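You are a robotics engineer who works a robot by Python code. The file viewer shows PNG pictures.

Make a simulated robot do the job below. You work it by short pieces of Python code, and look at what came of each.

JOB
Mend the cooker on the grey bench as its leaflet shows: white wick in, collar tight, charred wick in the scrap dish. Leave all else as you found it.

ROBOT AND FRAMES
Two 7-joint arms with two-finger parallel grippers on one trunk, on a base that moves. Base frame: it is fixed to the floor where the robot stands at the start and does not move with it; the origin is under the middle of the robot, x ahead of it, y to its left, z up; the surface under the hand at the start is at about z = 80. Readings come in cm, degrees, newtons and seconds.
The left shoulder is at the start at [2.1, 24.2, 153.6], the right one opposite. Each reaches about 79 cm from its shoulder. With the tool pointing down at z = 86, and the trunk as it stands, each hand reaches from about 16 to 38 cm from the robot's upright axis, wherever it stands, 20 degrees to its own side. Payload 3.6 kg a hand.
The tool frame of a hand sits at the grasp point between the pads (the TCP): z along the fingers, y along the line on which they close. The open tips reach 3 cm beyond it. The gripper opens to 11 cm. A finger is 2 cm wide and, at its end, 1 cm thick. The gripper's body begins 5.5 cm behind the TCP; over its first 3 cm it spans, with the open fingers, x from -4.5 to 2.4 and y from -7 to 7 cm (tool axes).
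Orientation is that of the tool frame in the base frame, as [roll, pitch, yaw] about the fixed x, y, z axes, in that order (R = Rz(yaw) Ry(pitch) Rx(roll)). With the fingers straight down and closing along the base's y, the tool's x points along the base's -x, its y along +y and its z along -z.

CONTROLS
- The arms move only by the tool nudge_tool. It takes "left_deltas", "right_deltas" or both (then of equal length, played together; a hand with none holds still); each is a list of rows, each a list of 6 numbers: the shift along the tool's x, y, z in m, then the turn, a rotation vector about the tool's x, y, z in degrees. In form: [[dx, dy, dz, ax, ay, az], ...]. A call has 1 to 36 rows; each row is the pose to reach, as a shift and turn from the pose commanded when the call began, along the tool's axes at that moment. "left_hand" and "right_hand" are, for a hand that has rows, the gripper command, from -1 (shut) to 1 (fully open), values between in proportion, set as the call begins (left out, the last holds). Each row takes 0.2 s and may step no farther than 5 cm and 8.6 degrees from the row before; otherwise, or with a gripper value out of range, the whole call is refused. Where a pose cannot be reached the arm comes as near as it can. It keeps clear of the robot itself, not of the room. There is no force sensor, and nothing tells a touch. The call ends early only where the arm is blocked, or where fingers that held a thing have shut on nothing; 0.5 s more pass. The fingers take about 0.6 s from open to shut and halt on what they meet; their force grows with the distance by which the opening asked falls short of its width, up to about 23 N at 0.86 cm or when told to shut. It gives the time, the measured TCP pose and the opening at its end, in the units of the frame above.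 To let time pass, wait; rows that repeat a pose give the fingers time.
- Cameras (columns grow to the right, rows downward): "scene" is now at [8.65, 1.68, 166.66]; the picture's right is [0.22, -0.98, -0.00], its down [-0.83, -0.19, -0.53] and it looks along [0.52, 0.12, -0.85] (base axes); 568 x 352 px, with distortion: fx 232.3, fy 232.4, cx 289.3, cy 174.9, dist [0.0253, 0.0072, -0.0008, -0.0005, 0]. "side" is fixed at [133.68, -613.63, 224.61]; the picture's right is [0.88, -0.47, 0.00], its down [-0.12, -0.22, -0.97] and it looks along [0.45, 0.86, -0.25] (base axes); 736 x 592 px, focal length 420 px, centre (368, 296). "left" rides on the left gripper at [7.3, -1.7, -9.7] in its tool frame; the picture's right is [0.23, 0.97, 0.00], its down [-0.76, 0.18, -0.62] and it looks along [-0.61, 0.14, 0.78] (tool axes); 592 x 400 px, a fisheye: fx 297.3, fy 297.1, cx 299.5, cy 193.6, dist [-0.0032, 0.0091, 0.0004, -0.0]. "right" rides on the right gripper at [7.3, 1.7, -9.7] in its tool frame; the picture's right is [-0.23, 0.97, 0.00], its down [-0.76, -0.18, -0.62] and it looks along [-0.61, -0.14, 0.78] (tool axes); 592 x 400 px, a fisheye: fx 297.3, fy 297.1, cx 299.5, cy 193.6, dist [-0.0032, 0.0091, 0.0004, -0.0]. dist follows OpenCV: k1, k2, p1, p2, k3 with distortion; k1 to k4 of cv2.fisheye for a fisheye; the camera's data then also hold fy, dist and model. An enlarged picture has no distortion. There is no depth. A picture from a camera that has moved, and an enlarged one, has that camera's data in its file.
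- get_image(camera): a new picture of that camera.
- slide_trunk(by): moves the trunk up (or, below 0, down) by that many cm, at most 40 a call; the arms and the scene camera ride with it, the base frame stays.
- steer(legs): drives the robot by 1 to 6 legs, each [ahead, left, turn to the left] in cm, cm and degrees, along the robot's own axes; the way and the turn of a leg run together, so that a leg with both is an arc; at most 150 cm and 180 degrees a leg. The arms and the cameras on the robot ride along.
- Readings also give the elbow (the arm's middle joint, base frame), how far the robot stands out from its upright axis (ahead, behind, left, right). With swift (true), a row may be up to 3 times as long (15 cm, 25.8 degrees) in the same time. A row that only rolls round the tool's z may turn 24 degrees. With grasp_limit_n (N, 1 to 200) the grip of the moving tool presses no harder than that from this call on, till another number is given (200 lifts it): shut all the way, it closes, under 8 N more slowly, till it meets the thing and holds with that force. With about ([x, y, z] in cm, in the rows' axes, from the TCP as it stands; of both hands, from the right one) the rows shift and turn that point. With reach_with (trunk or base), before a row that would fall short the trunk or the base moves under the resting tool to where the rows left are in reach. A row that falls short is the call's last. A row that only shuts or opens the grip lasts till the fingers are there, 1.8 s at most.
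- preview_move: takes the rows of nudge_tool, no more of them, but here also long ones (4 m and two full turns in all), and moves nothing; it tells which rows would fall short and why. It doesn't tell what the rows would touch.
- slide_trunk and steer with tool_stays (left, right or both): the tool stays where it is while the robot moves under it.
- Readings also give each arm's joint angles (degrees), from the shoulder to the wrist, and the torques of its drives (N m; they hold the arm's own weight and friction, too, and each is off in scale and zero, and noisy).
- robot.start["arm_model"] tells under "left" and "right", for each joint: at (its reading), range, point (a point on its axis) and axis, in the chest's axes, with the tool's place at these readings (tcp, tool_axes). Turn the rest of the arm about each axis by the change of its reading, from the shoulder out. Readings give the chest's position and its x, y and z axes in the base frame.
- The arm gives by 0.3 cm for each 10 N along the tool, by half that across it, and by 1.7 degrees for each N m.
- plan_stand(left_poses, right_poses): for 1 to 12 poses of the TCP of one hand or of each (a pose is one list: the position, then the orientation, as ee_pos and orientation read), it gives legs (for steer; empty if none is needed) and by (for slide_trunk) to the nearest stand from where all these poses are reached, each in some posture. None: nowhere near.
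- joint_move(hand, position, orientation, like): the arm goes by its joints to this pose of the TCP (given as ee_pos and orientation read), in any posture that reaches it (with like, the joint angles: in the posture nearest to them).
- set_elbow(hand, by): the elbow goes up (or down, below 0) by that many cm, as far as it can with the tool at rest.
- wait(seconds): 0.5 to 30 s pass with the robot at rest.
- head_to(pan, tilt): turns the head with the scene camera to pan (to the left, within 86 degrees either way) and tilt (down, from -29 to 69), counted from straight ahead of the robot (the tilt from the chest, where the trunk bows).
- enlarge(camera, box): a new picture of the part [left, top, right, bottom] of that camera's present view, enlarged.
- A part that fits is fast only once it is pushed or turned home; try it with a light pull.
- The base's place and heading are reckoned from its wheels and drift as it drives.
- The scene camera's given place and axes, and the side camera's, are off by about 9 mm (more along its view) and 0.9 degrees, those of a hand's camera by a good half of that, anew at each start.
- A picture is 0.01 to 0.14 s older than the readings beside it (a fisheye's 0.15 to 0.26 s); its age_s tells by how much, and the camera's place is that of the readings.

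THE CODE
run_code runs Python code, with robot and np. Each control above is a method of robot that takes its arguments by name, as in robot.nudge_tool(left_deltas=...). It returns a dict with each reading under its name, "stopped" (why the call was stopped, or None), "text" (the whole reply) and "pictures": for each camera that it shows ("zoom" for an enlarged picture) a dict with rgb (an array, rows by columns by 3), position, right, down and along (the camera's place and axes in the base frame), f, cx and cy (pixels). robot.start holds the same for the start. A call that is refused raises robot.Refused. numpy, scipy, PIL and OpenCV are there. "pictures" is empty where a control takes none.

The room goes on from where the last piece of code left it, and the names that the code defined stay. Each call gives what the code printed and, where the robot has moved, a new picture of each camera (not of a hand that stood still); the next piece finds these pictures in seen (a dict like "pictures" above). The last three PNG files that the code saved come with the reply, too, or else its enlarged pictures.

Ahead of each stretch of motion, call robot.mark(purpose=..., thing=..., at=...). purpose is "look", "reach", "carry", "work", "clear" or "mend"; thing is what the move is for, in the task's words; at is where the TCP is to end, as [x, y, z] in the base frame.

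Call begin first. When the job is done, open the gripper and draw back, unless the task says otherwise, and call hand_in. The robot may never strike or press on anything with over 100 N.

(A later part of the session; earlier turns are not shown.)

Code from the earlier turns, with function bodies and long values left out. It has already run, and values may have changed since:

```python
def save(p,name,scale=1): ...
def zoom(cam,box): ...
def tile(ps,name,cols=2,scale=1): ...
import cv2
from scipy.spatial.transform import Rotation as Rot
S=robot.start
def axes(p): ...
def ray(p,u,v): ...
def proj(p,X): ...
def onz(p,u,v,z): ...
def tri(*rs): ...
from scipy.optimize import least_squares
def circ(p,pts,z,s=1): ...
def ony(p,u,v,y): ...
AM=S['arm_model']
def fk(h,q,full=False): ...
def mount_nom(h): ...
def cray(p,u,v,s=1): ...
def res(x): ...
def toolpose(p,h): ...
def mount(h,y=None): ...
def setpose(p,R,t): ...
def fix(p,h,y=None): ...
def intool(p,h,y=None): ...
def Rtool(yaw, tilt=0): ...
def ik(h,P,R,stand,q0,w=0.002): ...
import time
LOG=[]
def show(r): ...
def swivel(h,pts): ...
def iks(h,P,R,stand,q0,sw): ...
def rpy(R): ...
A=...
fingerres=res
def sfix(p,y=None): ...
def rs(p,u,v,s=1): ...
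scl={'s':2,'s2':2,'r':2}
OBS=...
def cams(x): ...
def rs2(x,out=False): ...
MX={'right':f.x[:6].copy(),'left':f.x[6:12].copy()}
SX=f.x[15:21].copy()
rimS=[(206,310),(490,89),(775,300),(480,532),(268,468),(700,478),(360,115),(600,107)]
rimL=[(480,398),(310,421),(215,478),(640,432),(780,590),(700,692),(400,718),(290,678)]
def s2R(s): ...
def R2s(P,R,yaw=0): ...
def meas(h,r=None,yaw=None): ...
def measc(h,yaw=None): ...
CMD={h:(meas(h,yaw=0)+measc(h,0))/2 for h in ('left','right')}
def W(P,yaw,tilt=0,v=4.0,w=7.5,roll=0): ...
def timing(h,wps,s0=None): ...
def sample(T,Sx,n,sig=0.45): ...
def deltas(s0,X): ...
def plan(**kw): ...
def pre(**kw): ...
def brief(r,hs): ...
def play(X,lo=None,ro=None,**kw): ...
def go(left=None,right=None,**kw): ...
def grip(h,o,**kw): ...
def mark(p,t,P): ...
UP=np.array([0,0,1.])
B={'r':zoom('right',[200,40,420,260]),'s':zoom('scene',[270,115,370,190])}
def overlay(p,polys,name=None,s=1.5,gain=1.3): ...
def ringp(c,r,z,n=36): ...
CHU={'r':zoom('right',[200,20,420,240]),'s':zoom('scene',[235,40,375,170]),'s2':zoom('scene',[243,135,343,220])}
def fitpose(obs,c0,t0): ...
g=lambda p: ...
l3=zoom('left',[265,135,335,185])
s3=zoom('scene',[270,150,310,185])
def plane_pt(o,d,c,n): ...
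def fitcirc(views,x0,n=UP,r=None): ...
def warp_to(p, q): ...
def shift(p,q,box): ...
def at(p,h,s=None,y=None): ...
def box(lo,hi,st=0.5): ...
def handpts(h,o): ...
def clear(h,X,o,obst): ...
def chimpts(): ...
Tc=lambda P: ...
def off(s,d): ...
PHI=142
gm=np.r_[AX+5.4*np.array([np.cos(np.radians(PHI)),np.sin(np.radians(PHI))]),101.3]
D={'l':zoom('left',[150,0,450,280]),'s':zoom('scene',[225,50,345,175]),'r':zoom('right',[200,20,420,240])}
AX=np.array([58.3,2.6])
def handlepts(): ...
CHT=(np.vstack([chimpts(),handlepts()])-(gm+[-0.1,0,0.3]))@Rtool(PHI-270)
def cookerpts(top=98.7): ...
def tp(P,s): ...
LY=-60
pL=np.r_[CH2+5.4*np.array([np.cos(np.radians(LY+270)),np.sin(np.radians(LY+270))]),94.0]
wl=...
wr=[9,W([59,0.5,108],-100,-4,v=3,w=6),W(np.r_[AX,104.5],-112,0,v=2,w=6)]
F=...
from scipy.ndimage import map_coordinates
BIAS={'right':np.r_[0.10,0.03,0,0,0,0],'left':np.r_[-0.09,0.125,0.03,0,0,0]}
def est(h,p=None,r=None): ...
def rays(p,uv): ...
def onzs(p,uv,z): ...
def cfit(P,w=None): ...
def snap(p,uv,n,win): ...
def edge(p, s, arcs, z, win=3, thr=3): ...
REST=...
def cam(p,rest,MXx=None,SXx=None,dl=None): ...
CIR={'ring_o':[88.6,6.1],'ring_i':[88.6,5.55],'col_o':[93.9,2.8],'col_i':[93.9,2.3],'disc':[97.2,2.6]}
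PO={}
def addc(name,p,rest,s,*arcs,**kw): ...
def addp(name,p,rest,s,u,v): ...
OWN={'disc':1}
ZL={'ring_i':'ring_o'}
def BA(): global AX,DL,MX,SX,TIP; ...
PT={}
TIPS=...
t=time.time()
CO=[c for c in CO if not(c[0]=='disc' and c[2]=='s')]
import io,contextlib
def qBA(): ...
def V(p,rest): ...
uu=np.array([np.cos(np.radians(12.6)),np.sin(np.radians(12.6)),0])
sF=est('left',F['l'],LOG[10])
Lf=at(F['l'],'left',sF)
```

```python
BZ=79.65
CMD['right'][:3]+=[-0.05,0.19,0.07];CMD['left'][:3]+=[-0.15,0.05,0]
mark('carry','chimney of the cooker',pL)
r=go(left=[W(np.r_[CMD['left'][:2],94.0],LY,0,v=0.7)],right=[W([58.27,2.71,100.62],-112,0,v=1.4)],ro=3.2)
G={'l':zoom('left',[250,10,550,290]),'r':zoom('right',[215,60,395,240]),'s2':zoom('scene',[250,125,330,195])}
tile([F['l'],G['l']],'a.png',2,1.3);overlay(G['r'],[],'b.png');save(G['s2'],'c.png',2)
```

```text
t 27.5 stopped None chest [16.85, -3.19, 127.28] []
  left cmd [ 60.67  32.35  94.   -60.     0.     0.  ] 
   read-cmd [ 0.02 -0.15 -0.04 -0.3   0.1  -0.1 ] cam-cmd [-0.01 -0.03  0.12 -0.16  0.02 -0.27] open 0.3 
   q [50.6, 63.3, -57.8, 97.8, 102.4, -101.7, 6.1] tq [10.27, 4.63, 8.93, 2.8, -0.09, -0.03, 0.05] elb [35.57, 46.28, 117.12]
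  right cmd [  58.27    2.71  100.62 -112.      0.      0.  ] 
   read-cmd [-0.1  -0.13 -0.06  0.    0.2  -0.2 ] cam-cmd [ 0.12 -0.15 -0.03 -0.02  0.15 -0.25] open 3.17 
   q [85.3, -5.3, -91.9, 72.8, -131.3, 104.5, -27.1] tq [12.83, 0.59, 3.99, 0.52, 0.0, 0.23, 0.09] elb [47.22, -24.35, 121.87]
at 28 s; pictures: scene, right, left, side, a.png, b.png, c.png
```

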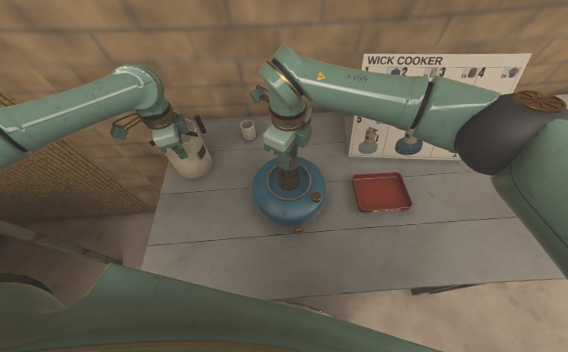

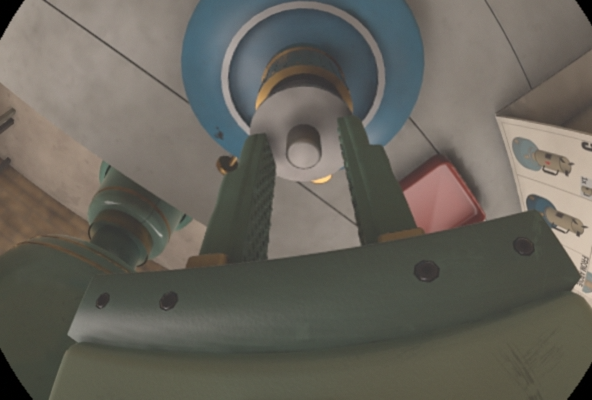

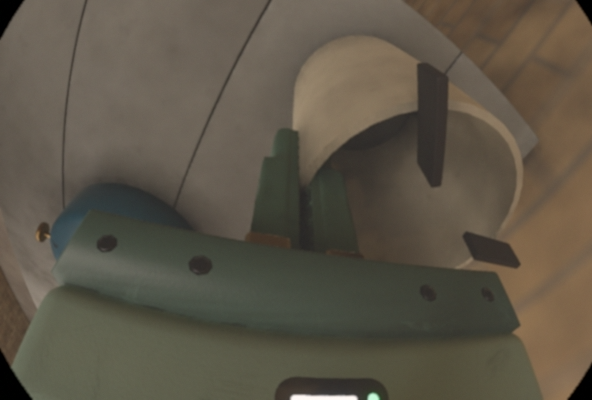

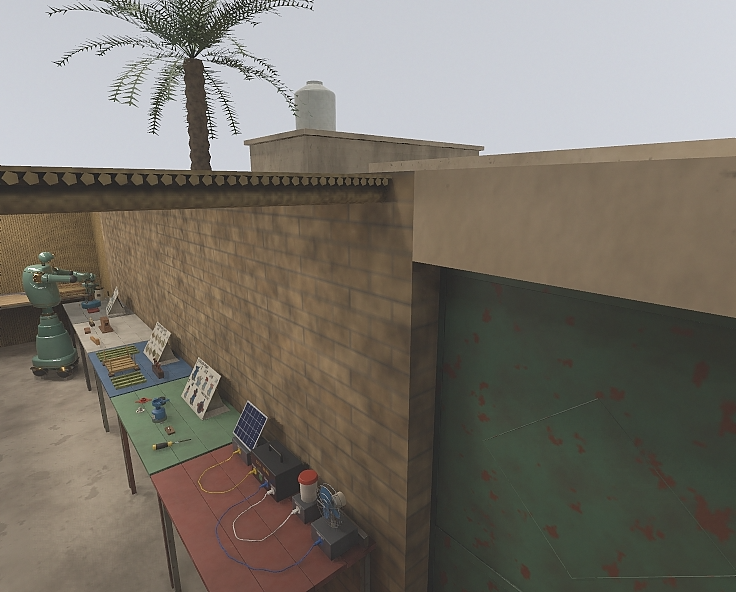

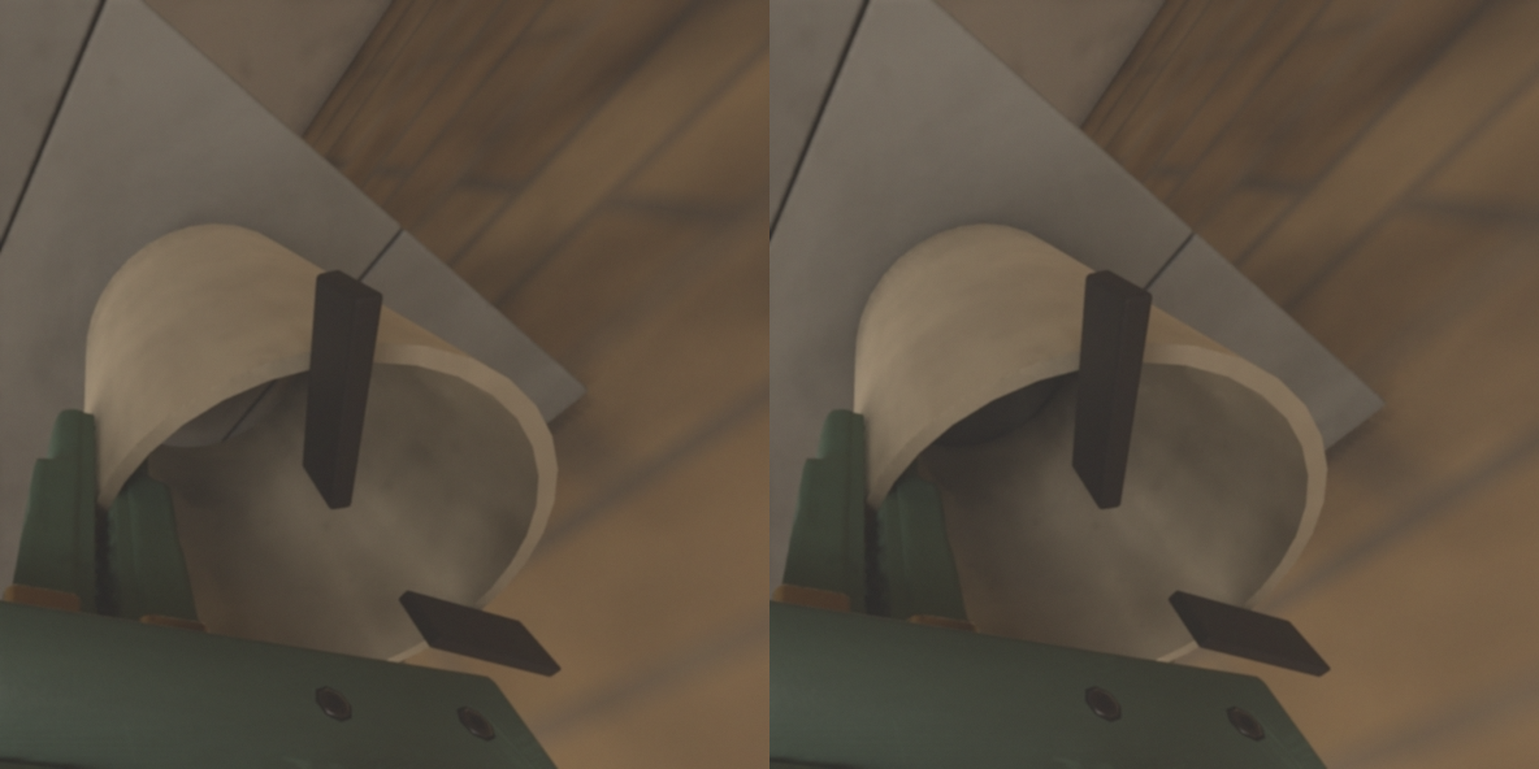

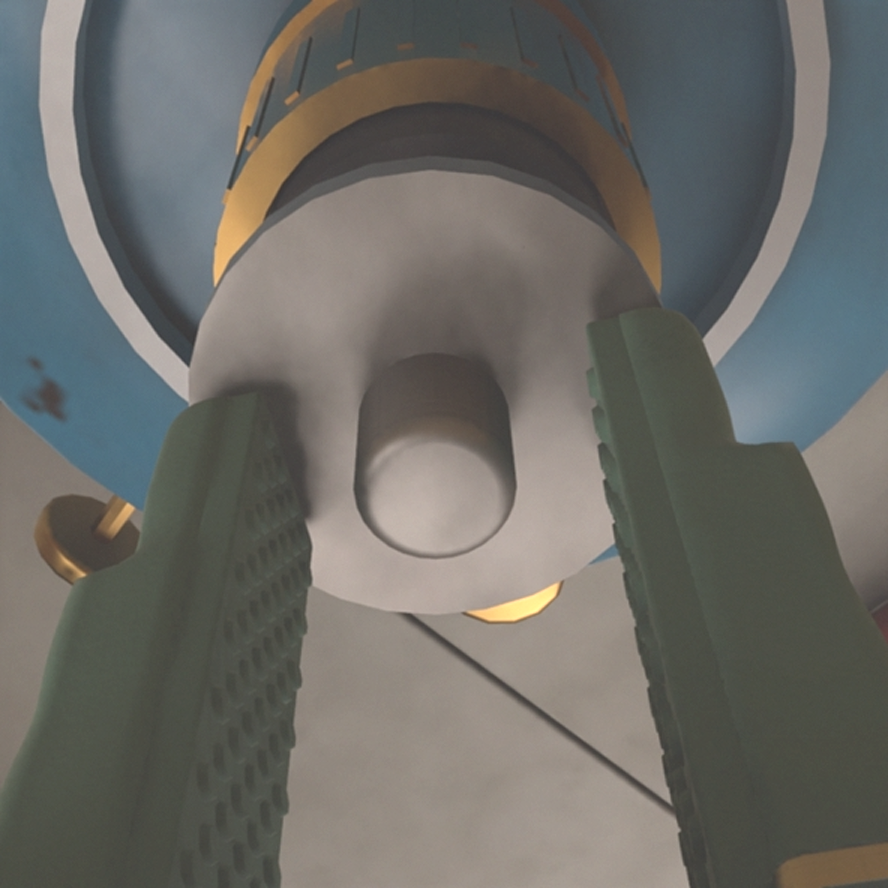

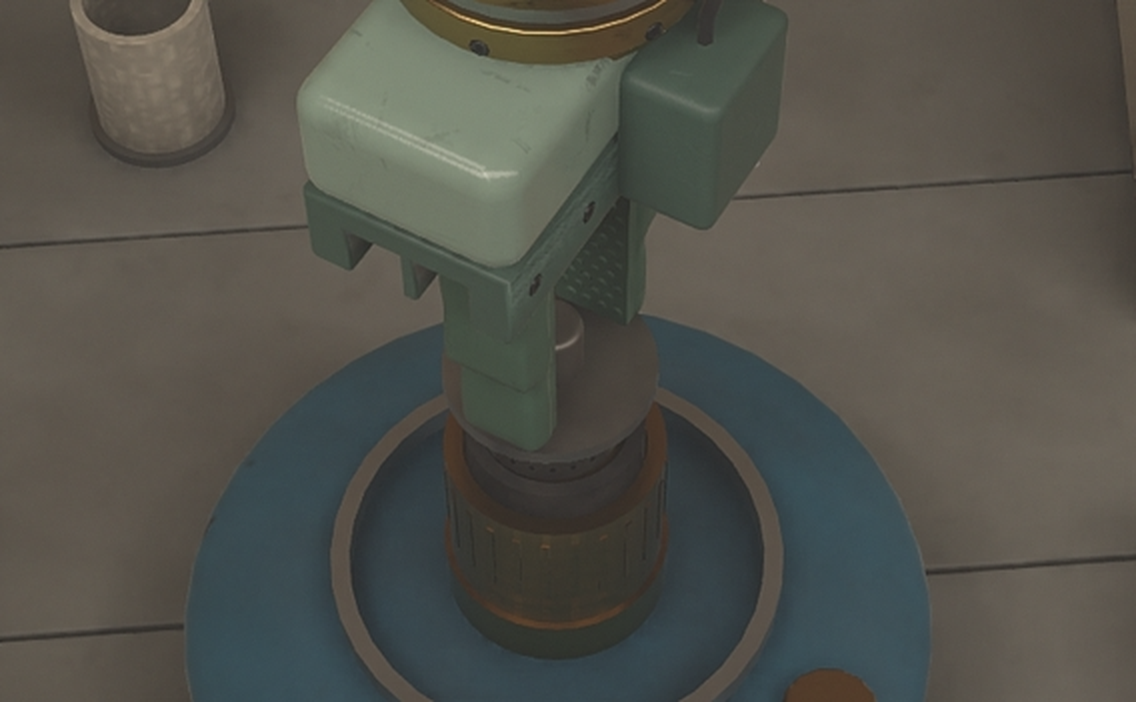

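```python
k=onzs(intool(G['r'],'right'),np.array([435,490])/1.5,1.88)[0];print(k)
REST['G_r']=('right',est('right',G['r']))
addc('col_o',G['r'],'G_r',1.5,[(215,262),(250,158),(335,80),(440,58),(545,83),(630,170),(660,270)])
addc('ring_o',G['r'],'G_r',1.5,[(45,10),(39,110),(60,225),(110,325),(175,393)],[(825,10),(830,110),(805,235),(725,362)])
addc('ring_i',G['r'],'G_r',1.5,[(80,10),(73,110),(92,215),(135,305),(185,362)],[(790,10),(796,110),(772,225),(712,330)])
addc('disc',G['r'],'G_r',1.5,[(190,385),(230,270),(330,190),(435,170),(545,193),(640,275)],[(315,587),(400,612),(500,605),(600,555)])
addp('rust',G['r'],'G_r',1.5,33,364);addp('sprk',G['r'],'G_r',1.5,435,490);qBA()
sr=off(CMD['right'],s2R(CMD['right'])@[k[0],k[1],0])
mark('reach','flame spreader of the cooker',sr)
r=play({'left':[off(CMD['left'],-0.2*UP)]*3,'right':[sr]*3},ro=0)
G2={'l':zoom('left',[250,10,550,290]),'r':zoom('right',[215,60,395,240])}
print(shift(G['l'],G2['l'],(225,195,305,260)));overlay(G2['r'],[],'a.png')
SPR_G=CMD['right'].copy()
```

```text
[ 0.2  -0.04  1.88]
col_o G_r 67 [58.35  2.67  2.75]
ring_o G_r 51 [58.34  2.66  6.01]
ring_i G_r 48 [58.35  2.66  5.5 ]
disc G_r 84 [58.34  2.78  2.53]
 47.80757302546786 {'right': array([-0.64, -0.5 ,  0.71,  0.03, -0.37, -0.46]), 'left': array([-0.32,  0.03,  0.13, -0.1 ,  0.52, -0.28])} [0.95 3.12 0.  ] [-0.09 -1.11 -1.88  0.33 -0.2  -0.06] AX [58.29  2.61] {'A_l': array([ 0.02, -0.01, -0.03, -0.  , -0.02, -0.01]), 'A_r': array([-0.03,  0.1 , -0.  ,  0.04,  0.01, -0.  ]), 'B_r': array([ 0.03,  0.01,  0.  , -0.  ,  0.  ,  0.01]), 'D_l': array([ 0.02, -0.04,  0.03, -0.01,  0.01,  0.02]), 'F_r': array([-0.03, -0.04, -0.1 , -0.  , -0.01, -0.02]), 'G_r': array([-0.02,  0.  ,  0.11,  0.01,  0.01, -0.  ])} {'col_o': array([93.91,  2.79]), 'disc': array([97.22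,  2.57]), 'ring_i': array([88.6 ,  5.55]), 'ring_o': array([88.6 ,  6.07])} {'disc': array([-0.02,  0.1 ])}

t 28.2 stopped None chest [16.83, -3.23, 127.28] []
  left cmd [ 60.67  32.35  93.8  -60.     0.     0.  ] 
   read-cmd [ 0.04 -0.18  0.13 -0.1  -0.3   0.  ] cam-cmd [-0.06 -0.11  0.29 -0.17 -0.14  0.01] open 0.3 
   q [50.7, 63.1, -57.8, 97.7, 102.2, -101.8, 6.3] tq [9.62, 4.98, 7.8, 2.18, -0.33, -0.01, 0.04] elb [35.88, 46.3, 116.9]
  right cmd [  58.31    2.92  100.62 -112.      0.      0.  ] 
   read-cmd [-0.05 -0.26 -0.04  0.    0.2  -0.2 ] cam-cmd [ 0.   -0.19 -0.03 -0.13  0.11 -0.15] open 1.48 
   q [85.4, -5.6, -92.0, 72.3, -131.2, 104.5, -27.3] tq [13.12, 0.42, 4.09, 0.38, 0.06, 0.27, 0.06] elb [47.68, -23.81, 122.22]
(array([-0.13, -0.14]), array([-0.02, -0.02]), np.float32(0.99775064))
at 28 s; pictures: scene, right, side, a.png
```

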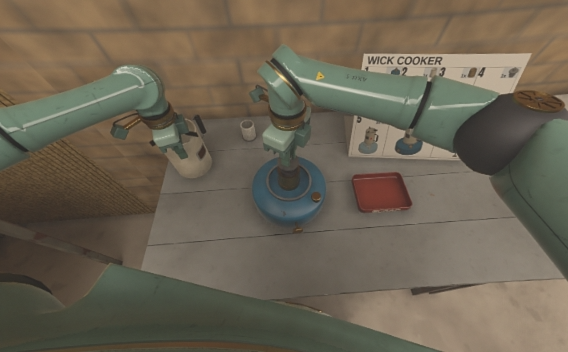

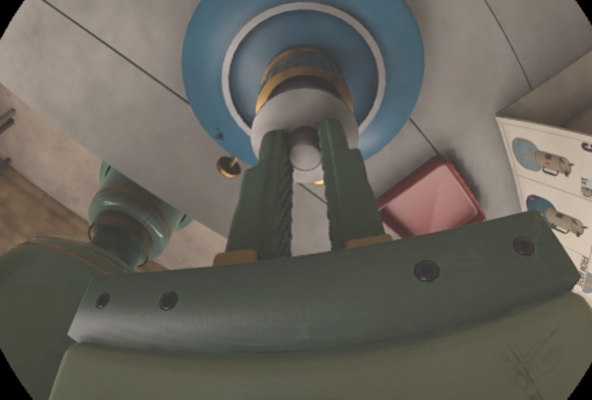

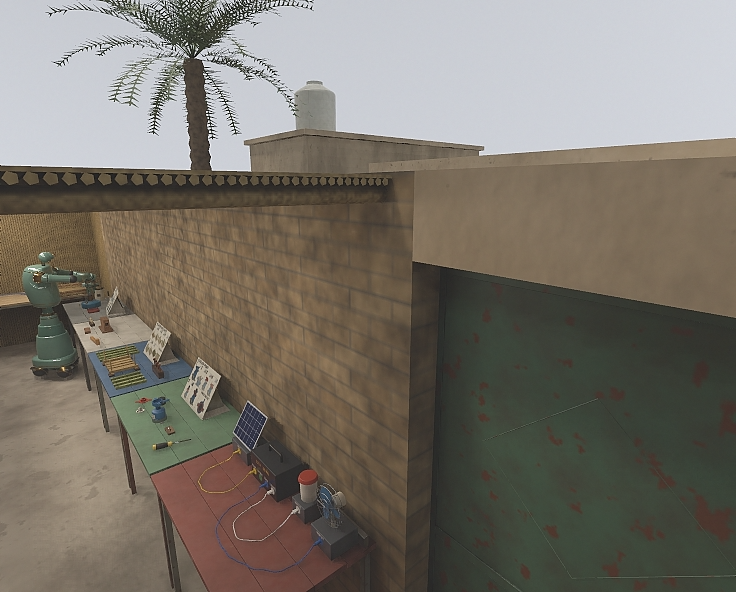

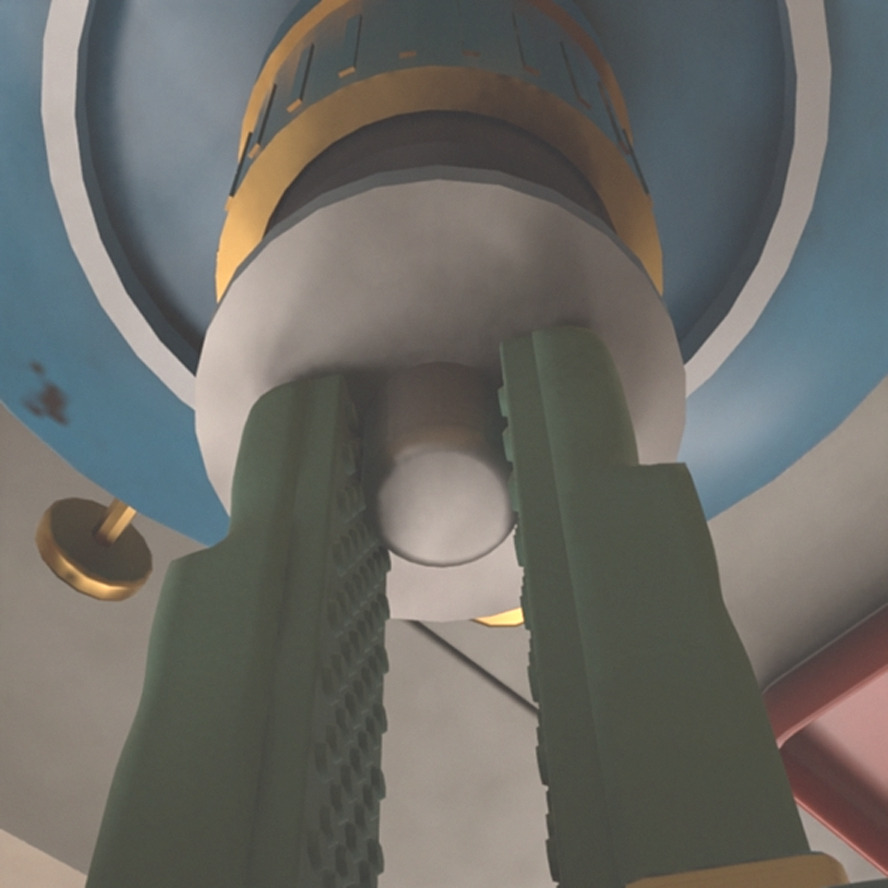

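```python
CMD['right'][:3]+=[0,-0.12,0];SPR_G=CMD['right'].copy();CH_SET=off(CMD['left'],0.2*UP)
SY,ST=-65,50;fw=np.array([np.cos(np.radians(SY)),np.sin(np.radians(SY)),0])
PS=np.r_[AX,89.88]-9.2*fw
sl=CMD['left'];sr=CMD['right']
wl=[1.5,(off(sl,7.2*UP),2.5,7),W([56.5,24,101],-62,18),W(PS+4*UP-2*fw,SY,ST-3,v=3.5),W(PS+1.0*UP,SY,ST,v=2)]
SP2=np.array([47.,-19.])
wr=[(off(sr,1*UP),0.8,7),(off(sr,5*UP),1.8,7),W([53,-9,103],-150,0,v=3.5,w=8.3),W(np.r_[SP2,93],-195,0,v=3.5,w=8.3)]
X=plan(left=wl,right=wr);pre(left=wl,right=wr)
CHB=tp(CHT,CH_SET)
c1=clear('left',X['left'],np.minimum(5,1+2.0*np.arange(len(X['left']))),CHB);c2=clear('left',X['left'],5,cookerpts(95));print(c1,c2)
```

```text
{'left': 15, 'right': 15} every row is in reach
[ 0.42  1.18  1.39  1.4   1.27  2.3   4.21  6.49  8.43  8.95 10.54 11.01 11.15 11.27 11.27] [17.29 17.35 17.9  18.95 19.74 18.02 15.71 13.39 10.73  7.95  5.44  3.3   1.52  0.88  0.88]
at 28 s; pictures: scene, side
```

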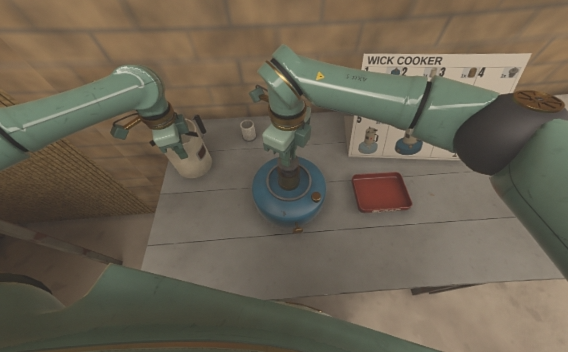

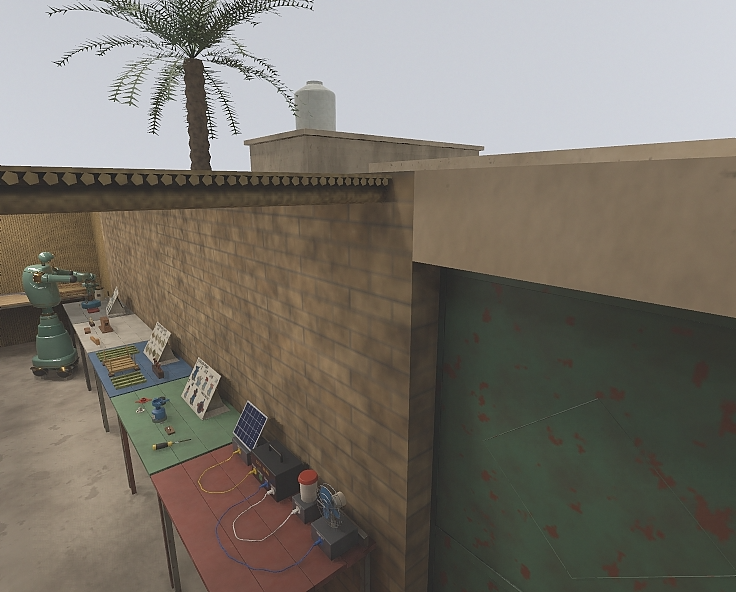

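```python
SP2=np.array([45.5,-27.])
wr=[(off(sr,1*UP),0.8,7),(off(sr,5*UP),1.8,7),W([54,-8,104],-142,0,v=3.5,w=8.3),W(np.r_[SP2+[0.5,1.5],94],-190,0,v=3.8,w=8.3),W(np.r_[SP2,90.5],-195,0,v=2.5)]
mark('carry','flame spreader of the cooker',np.r_[SP2,87])
r=go(left=wl,right=wr,lo=5)
I={'l':zoom('left',[190,70,400,270]),'r':zoom('right',[215,60,395,240]),'s2':zoom('scene',[245,140,330,200])}
def zat(camn,X,half,s=None):
    p=robot.get_image(camera=camn)['pictures'][camn];p=sfix(p) if camn=='scene' else at(p,camn,s)
    u,v=proj(p,X)[0];k=half*p['f']/np.linalg.norm(np.array(X)-p['position']);hh,ww=p['rgb'].shape[:2]
    return zoom(camn,[float(max(0,u-k)),float(max(0,v-k)),float(min(ww,u+k)),float(min(hh,v+k))])
I['s']=zat('scene',np.r_[SP2,86],7)
tile([G2['r'],I['r']],'a.png',2,1.2);overlay(at(I['l'],'left'),[ringp(AX,6.07,88.6,60),ringp(AX,2.79,93.91)],'b.png',2);tile([I['s'],I['s2']],'c.png',1,2)
```

```text
t 32.4 stopped None chest [16.82, -3.23, 127.28] []
  left cmd [ 54.4   10.95  90.88 -65.    50.     0.  ] 
   read-cmd [-0.03 -0.16  0.12 -0.3  -0.2   0.2 ] cam-cmd [-0.04 -0.02  0.32 -0.3  -0.05  0.21] open 5.01 
   q [21.1, 58.0, -49.9, 116.6, 74.7, -37.4, -12.0] tq [6.31, 3.95, 6.13, 5.32, 0.17, 0.44, 0.0] elb [29.85, 45.24, 109.84]
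  right cmd [  45.5  -27.    90.5 -195.     0.     0. ] 
   read-cmd [ 0.06 -0.03 -0.07  0.    0.2  -0.1 ] cam-cmd [-0.02 -0.06 -0.07 -0.02  0.25 -0.11] open 1.48 
   q [54.8, 52.7, -80.1, 123.1, -153.4, 101.6, 48.6] tq [8.82, 3.89, 3.17, 2.07, -0.05, 0.33, 0.11] elb [31.3, -51.87, 113.84]
at 32 s; pictures: scene, right, left, side, a.png, b.png, c.png
```

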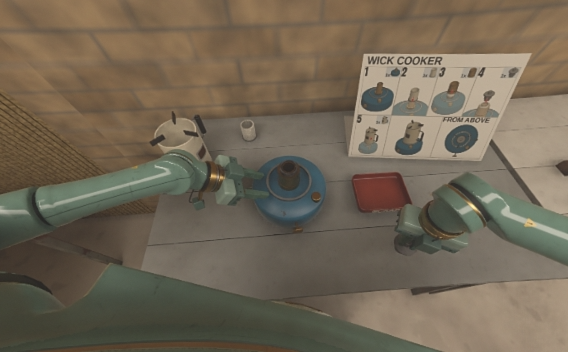

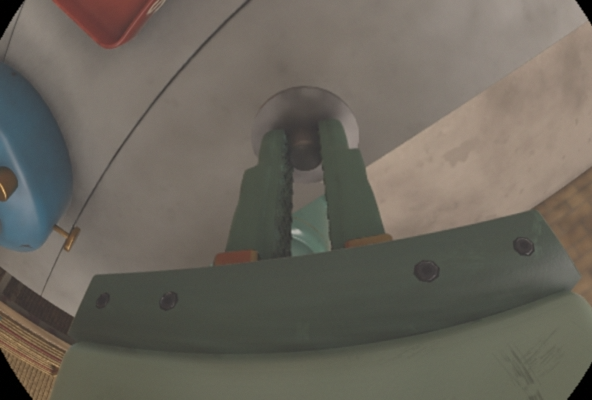

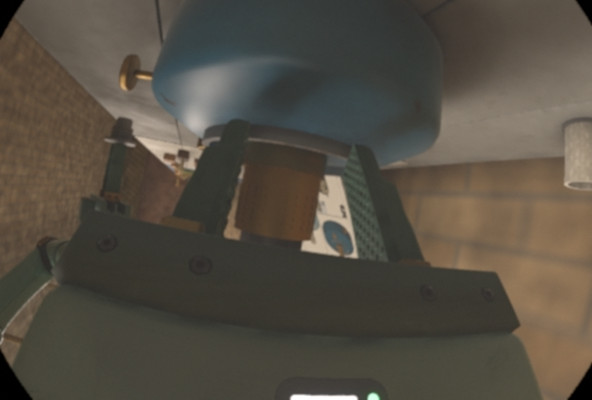

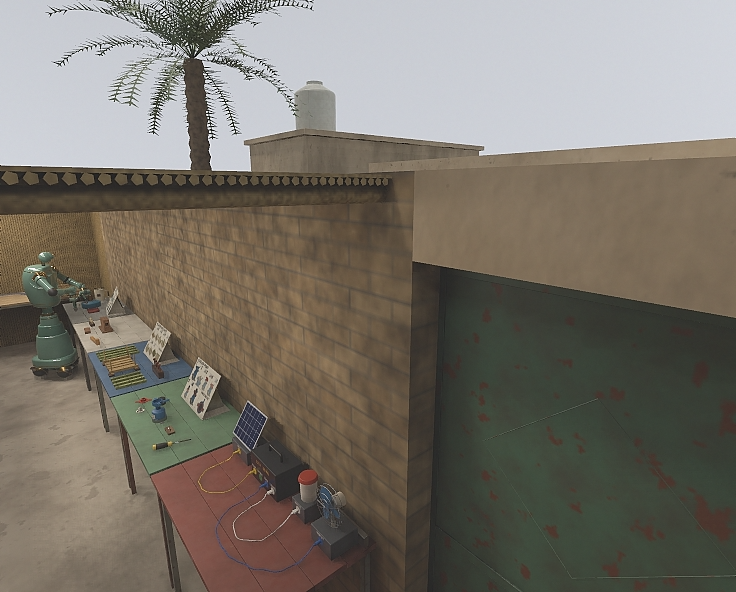

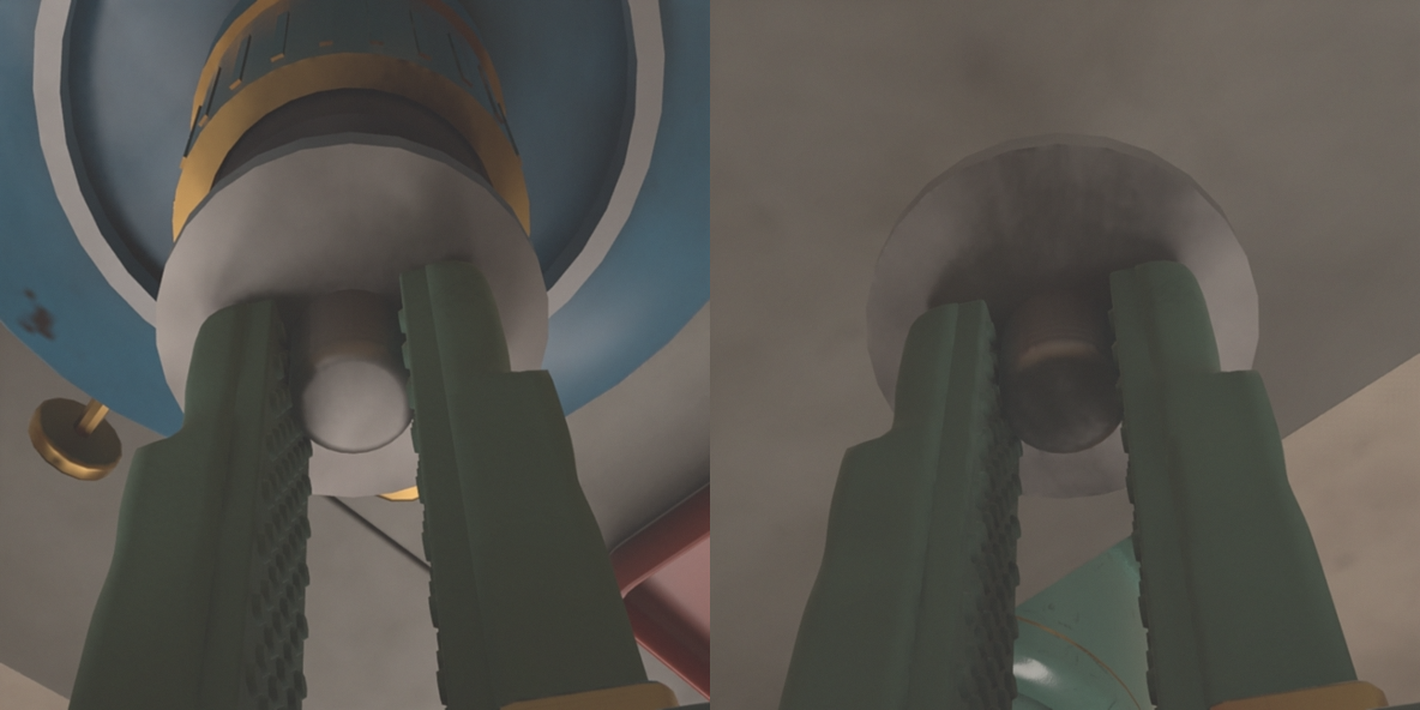

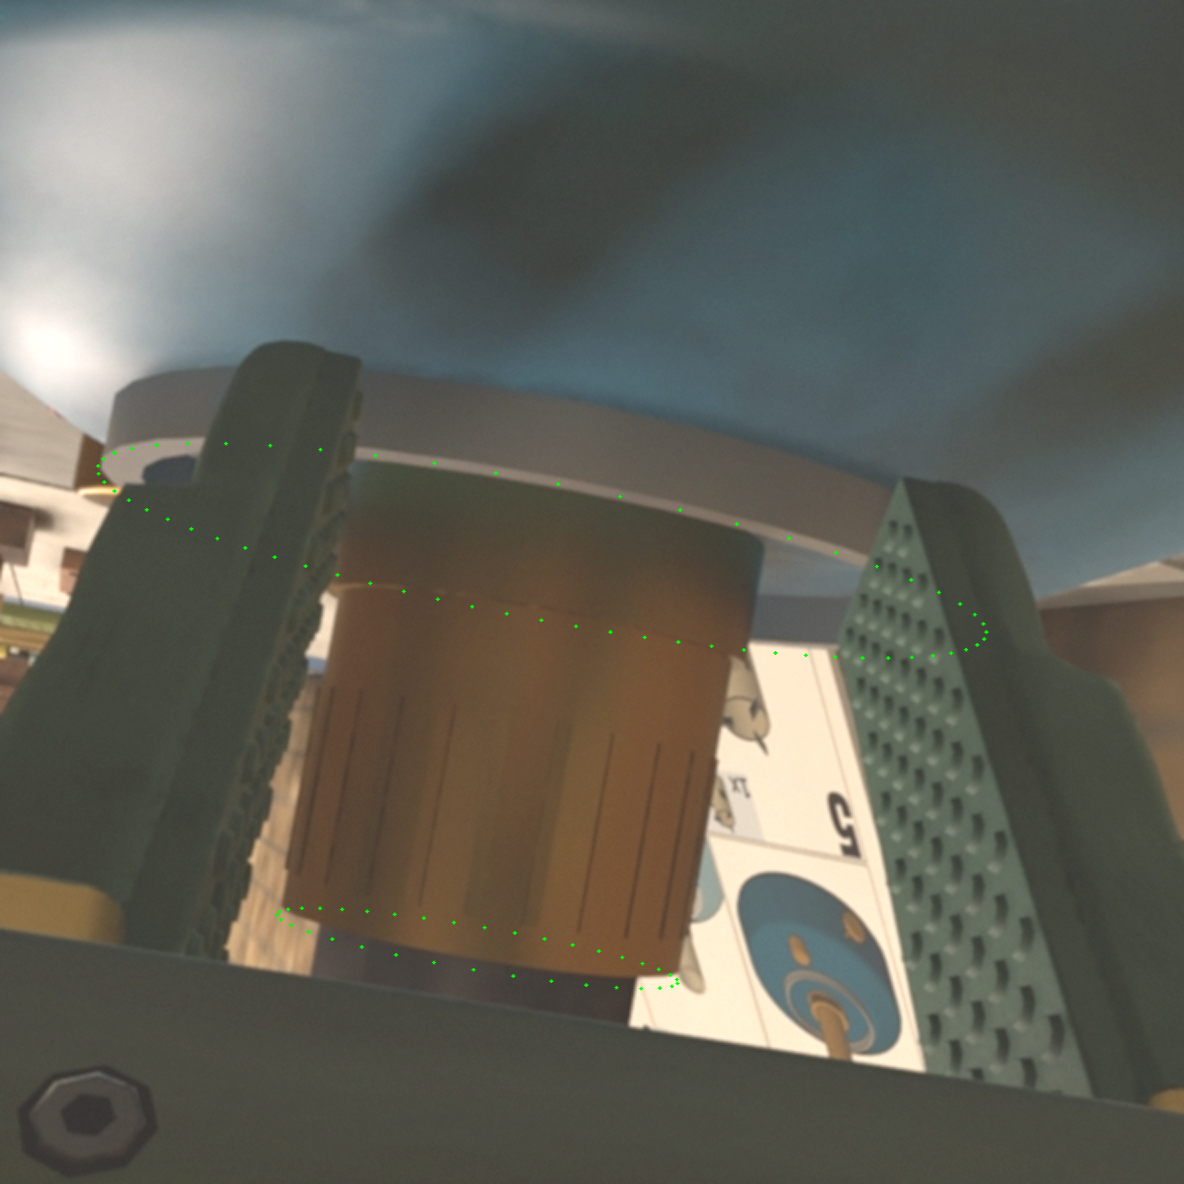

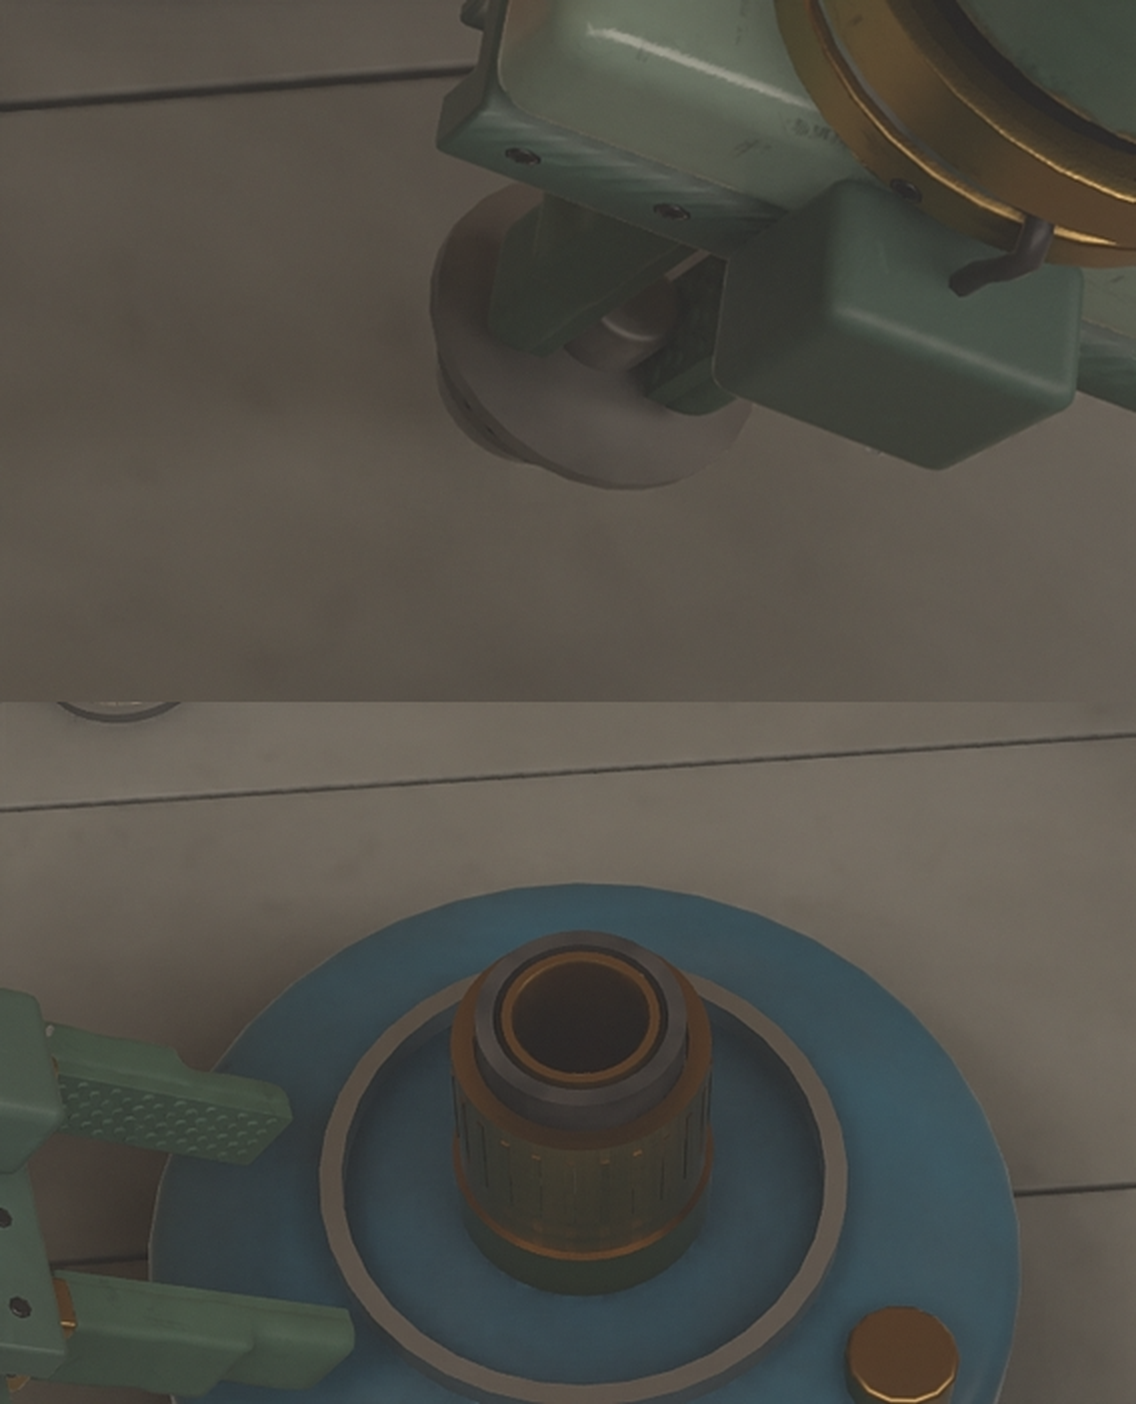

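```python
REST['I_l']=('left',est('left',I['l']));sIr=est('right',I['r'])
I['ls']=zat('left',np.r_[SP2,86.5],6,REST['I_l'][1])
zd=sIr[2]-3.42
overlay(V(I['ls'],'I_l'),[ringp(sIr[:2],2.57,zd),ringp(sIr[:2],1.2,zd-3.5)],'a.png',2,1.6)
I['sc']=zat('scene',np.r_[AX,93],4.2);overlay(I['sc'],[],'b.png',2,1.7);print(sIr)
```

```text
[  45.57  -27.03   90.43 -195.01    0.22   -0.1 ]
at 32 s; pictures: a.png, b.png
```

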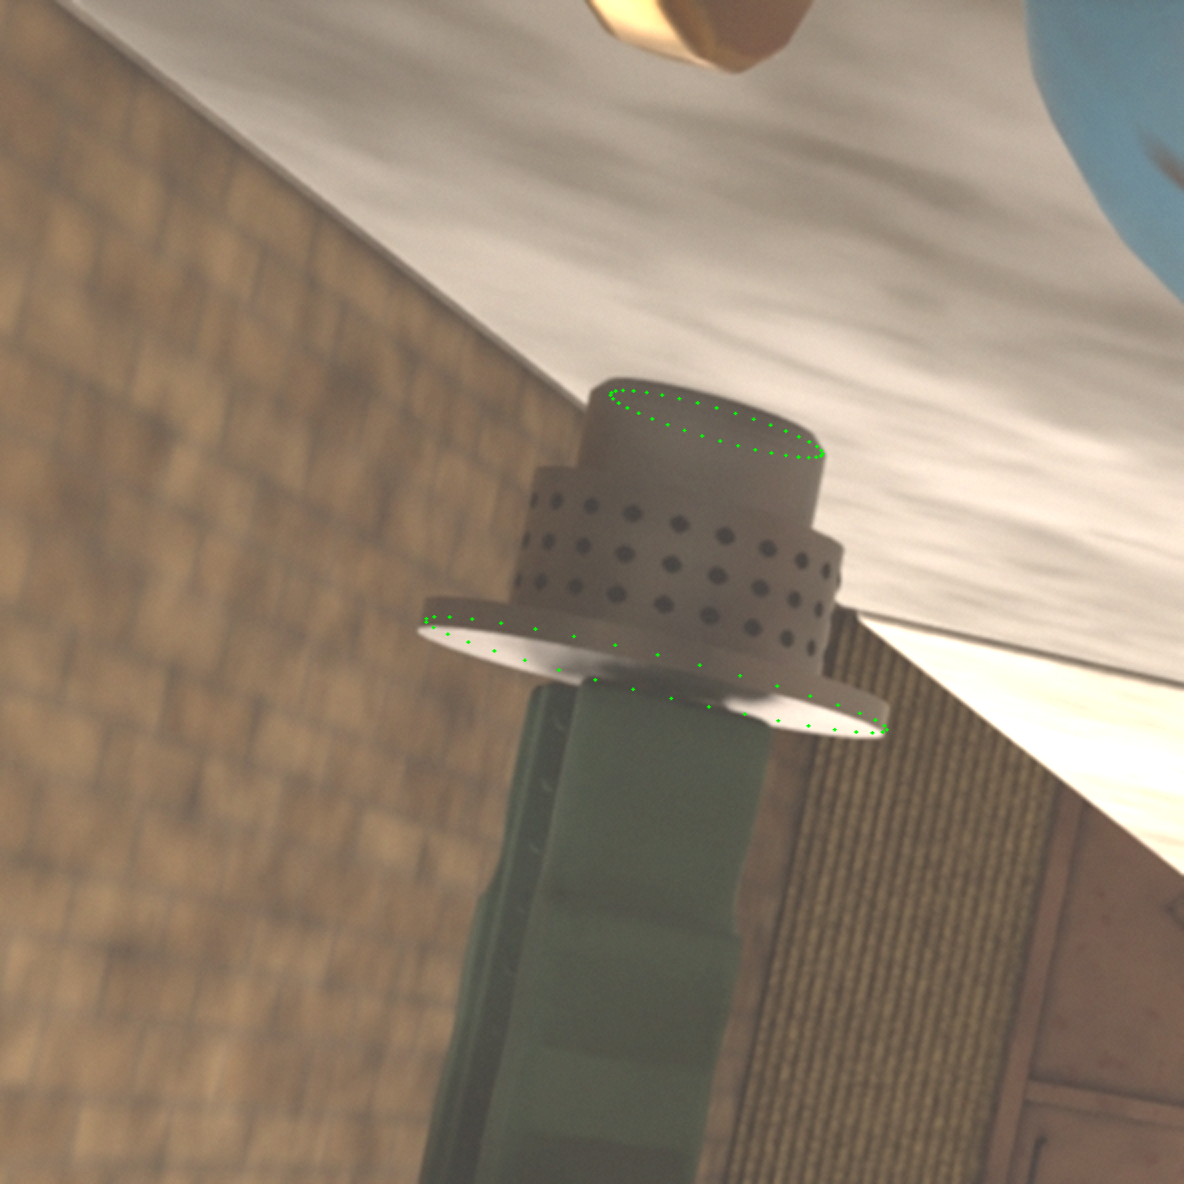

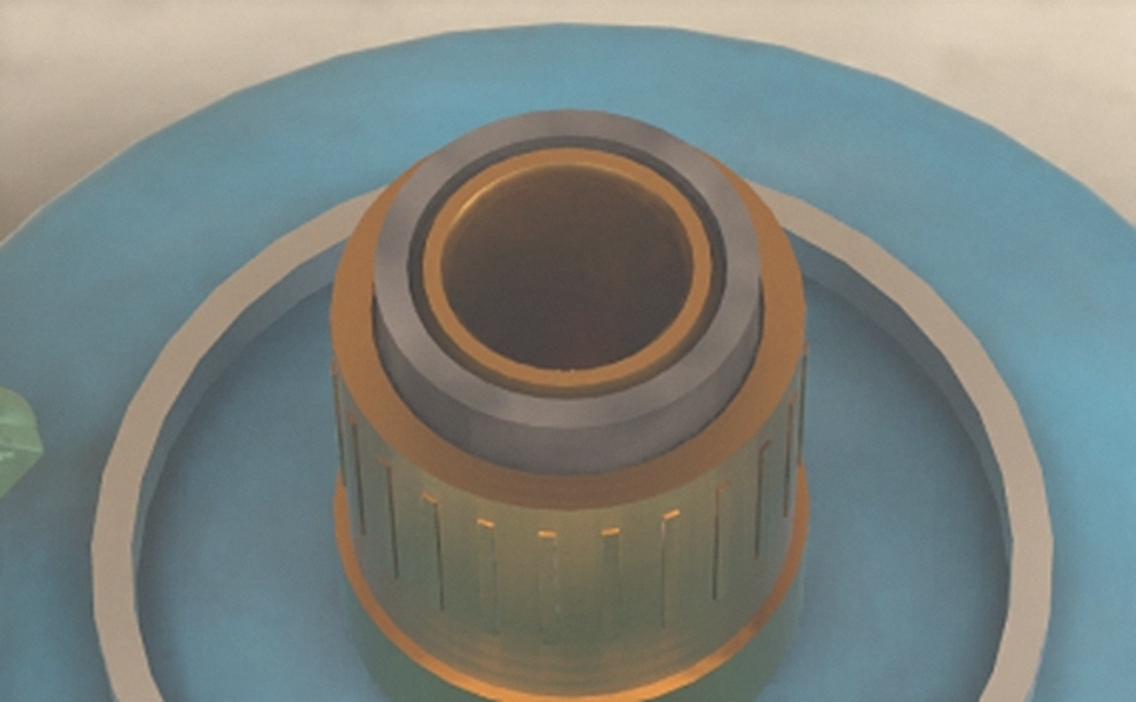

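```python
def kin(h,r):
    q=r[h+'_joint angles'];m=AM[h];R=np.eye(3);t=np.zeros(3);pts=[];axs=[]
    for i in range(7):
        a=np.array(m['axis'][i]);a=a/np.linalg.norm(a);p=np.array(m['point'][i]);pts.append(R@p+t);axs.append(R@a)
        Ri=Rot.from_rotvec(a*np.radians(q[i]-m['at'][i])).as_matrix();t=R@(p-Ri@p)+t;R=R@Ri
    Cc=np.array(r['chest axes']).T
    return np.array(pts)@Cc.T/100,np.array(axs)@Cc.T,Cc@(R@np.array(m['tcp'])+t)/100
def greg(h,r):
    p,a,T=kin(h,r);cols=[]
    for X,n in ((p[3],3),(p[5],4),(T,7)): cols.append([a[i]@np.cross(X-p[i],UP) if i<n else 0 for i in range(7)])
    return np.c_[np.array(cols).T,np.eye(7)]
SG=np.array([.35,.35,.2,.2,.05,.05,.025])
FREE={'left':[S]+[LOG[i] for i in (0,1,2,3,4,5,6,7,8,13)],'right':[S]+[LOG[i] for i in (0,1,2,3,4,5,10,11,13)]};GM={}
for h in FREE:
    Aa=np.vstack([greg(h,q)/SG[:,None] for q in FREE[h]]);b=np.concatenate([np.array(q[h+'_joint torques'])/SG for q in FREE[h]])
    GM[h]=np.linalg.lstsq(Aa,b,rcond=None)[0];print(h,GM[h],((Aa@GM[h]-b).reshape(-1,7)*SG).std(0))
def force(h,r=None,loc=(0,0,0),ms=0.3):
    r=r or LOG[-1];p,a,T=kin(h,r);T=T+s2R(meas(h,r))@np.array(loc)/100;d=np.array(r[h+'_joint torques'])-greg(h,r)@GM[h]
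    J=np.c_[np.cross(a,T-p),a];Aa=np.vstack([J/SG[:,None],np.c_[np.zeros((3,3)),np.eye(3)/ms]])
    return np.linalg.lstsq(Aa,np.r_[d/SG,0,0,0],rcond=None)[0]
for i in (7,8,9):print('R',i,force('right',LOG[i]))
for i in (9,10,11,12):print('L',i,force('left',LOG[i]))
CMD['left'][:3]+=[-0.04,0,0.12];CMD['left'][3]-=0.2
mark('carry','flame spreader of the cooker',np.r_[SP2,86.6])
r=go(left=[W(PS+0.1*fw-0.2*UP,SY,ST,v=0.35)],right=[W(np.r_[SP2,87.6],-195,0,v=1.6),W(np.r_[SP2,86.63],-195,0,v=0.5)])
print(force('left',loc=(.95,0,3.1)),force('right'))
J={'l':zoom('left',[190,70,400,270]),'r':zoom('right',[215,60,395,240]),'s2':zoom('scene',[245,140,330,200]),'ls':zat('left',np.r_[SP2,83],6)}
tile([J['l'],J['ls']],'a.png',2,1.3);print(shift(I['s2'],J['s2'],(415,295,490,338)))
```

```text
left [16.12 22.91  3.75 -2.22 -0.27 -0.37 -0.24  0.04 -0.01  0.01] [0.36 0.29 0.15 0.17 0.05 0.04 0.03]
right [20.11 10.52  5.01  0.94  1.25 -1.12 -0.34  0.05  0.28  0.08] [0.22 0.31 0.11 0.17 0.05 0.05 0.02]
R 7 [0.82 0.51 0.89 0.29 0.13 0.03]
R 8 [ 0.08  0.09  0.35  0.14  0.   -0.05]
R 9 [ 0.73 -0.25  2.49 -0.02 -0.28 -0.01]
L 9 [-2.05  2.32 -3.   -0.24 -0.1  -0.1 ]
L 10 [ 0.07 -1.54  1.36  0.3  -0.2   0.  ]
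L 11 [ 0.44 -1.81  1.78  0.42 -0.04  0.03]
L 12 [ 1.04 -0.7  -2.15  0.31 -0.18  0.02]
t 33.9 stopped None chest [16.56, -3.18, 127.25] []
  left cmd [ 54.44  10.85  89.68 -65.    50.     0.  ] 
   read-cmd [-0.07 -0.05  0.53 -0.1   0.7  -0.1 ] cam-cmd [-0.04  0.01  0.54  0.12  0.71 -0.3 ] open 5.02 
   q [20.8, 57.4, -50.5, 114.7, 76.2, -35.2, -15.5] tq [2.56, 4.77, 2.12, 0.78, -0.38, -0.69, -0.12] elb [29.73, 45.3, 109.7]
  right cmd [  45.5   -27.     86.63 -195.      0.      0.  ] 
   read-cmd [-0.14  0.02  0.4   0.1  -0.   -0.3 ] cam-cmd [ 0.06 -0.05  0.38 -0.01  0.01 -0.21] open 1.48 
   q [50.8, 51.0, -80.9, 118.5, -155.4, 96.6, 49.1] tq [7.62, 5.04, 1.89, 1.0, -0.15, 0.25, 0.05] elb [30.43, -51.25, 112.37]
[  3.33  -2.68 -16.63  -0.66  -0.33  -0.13] [ 0.3  -1.74 -5.05  0.14 -0.08  0.03]
(array([ 0.59, -1.34]), array([ 0.02, -0.06]), np.float32(0.9448486))
at 34 s; pictures: scene, right, left, side, a.png
```

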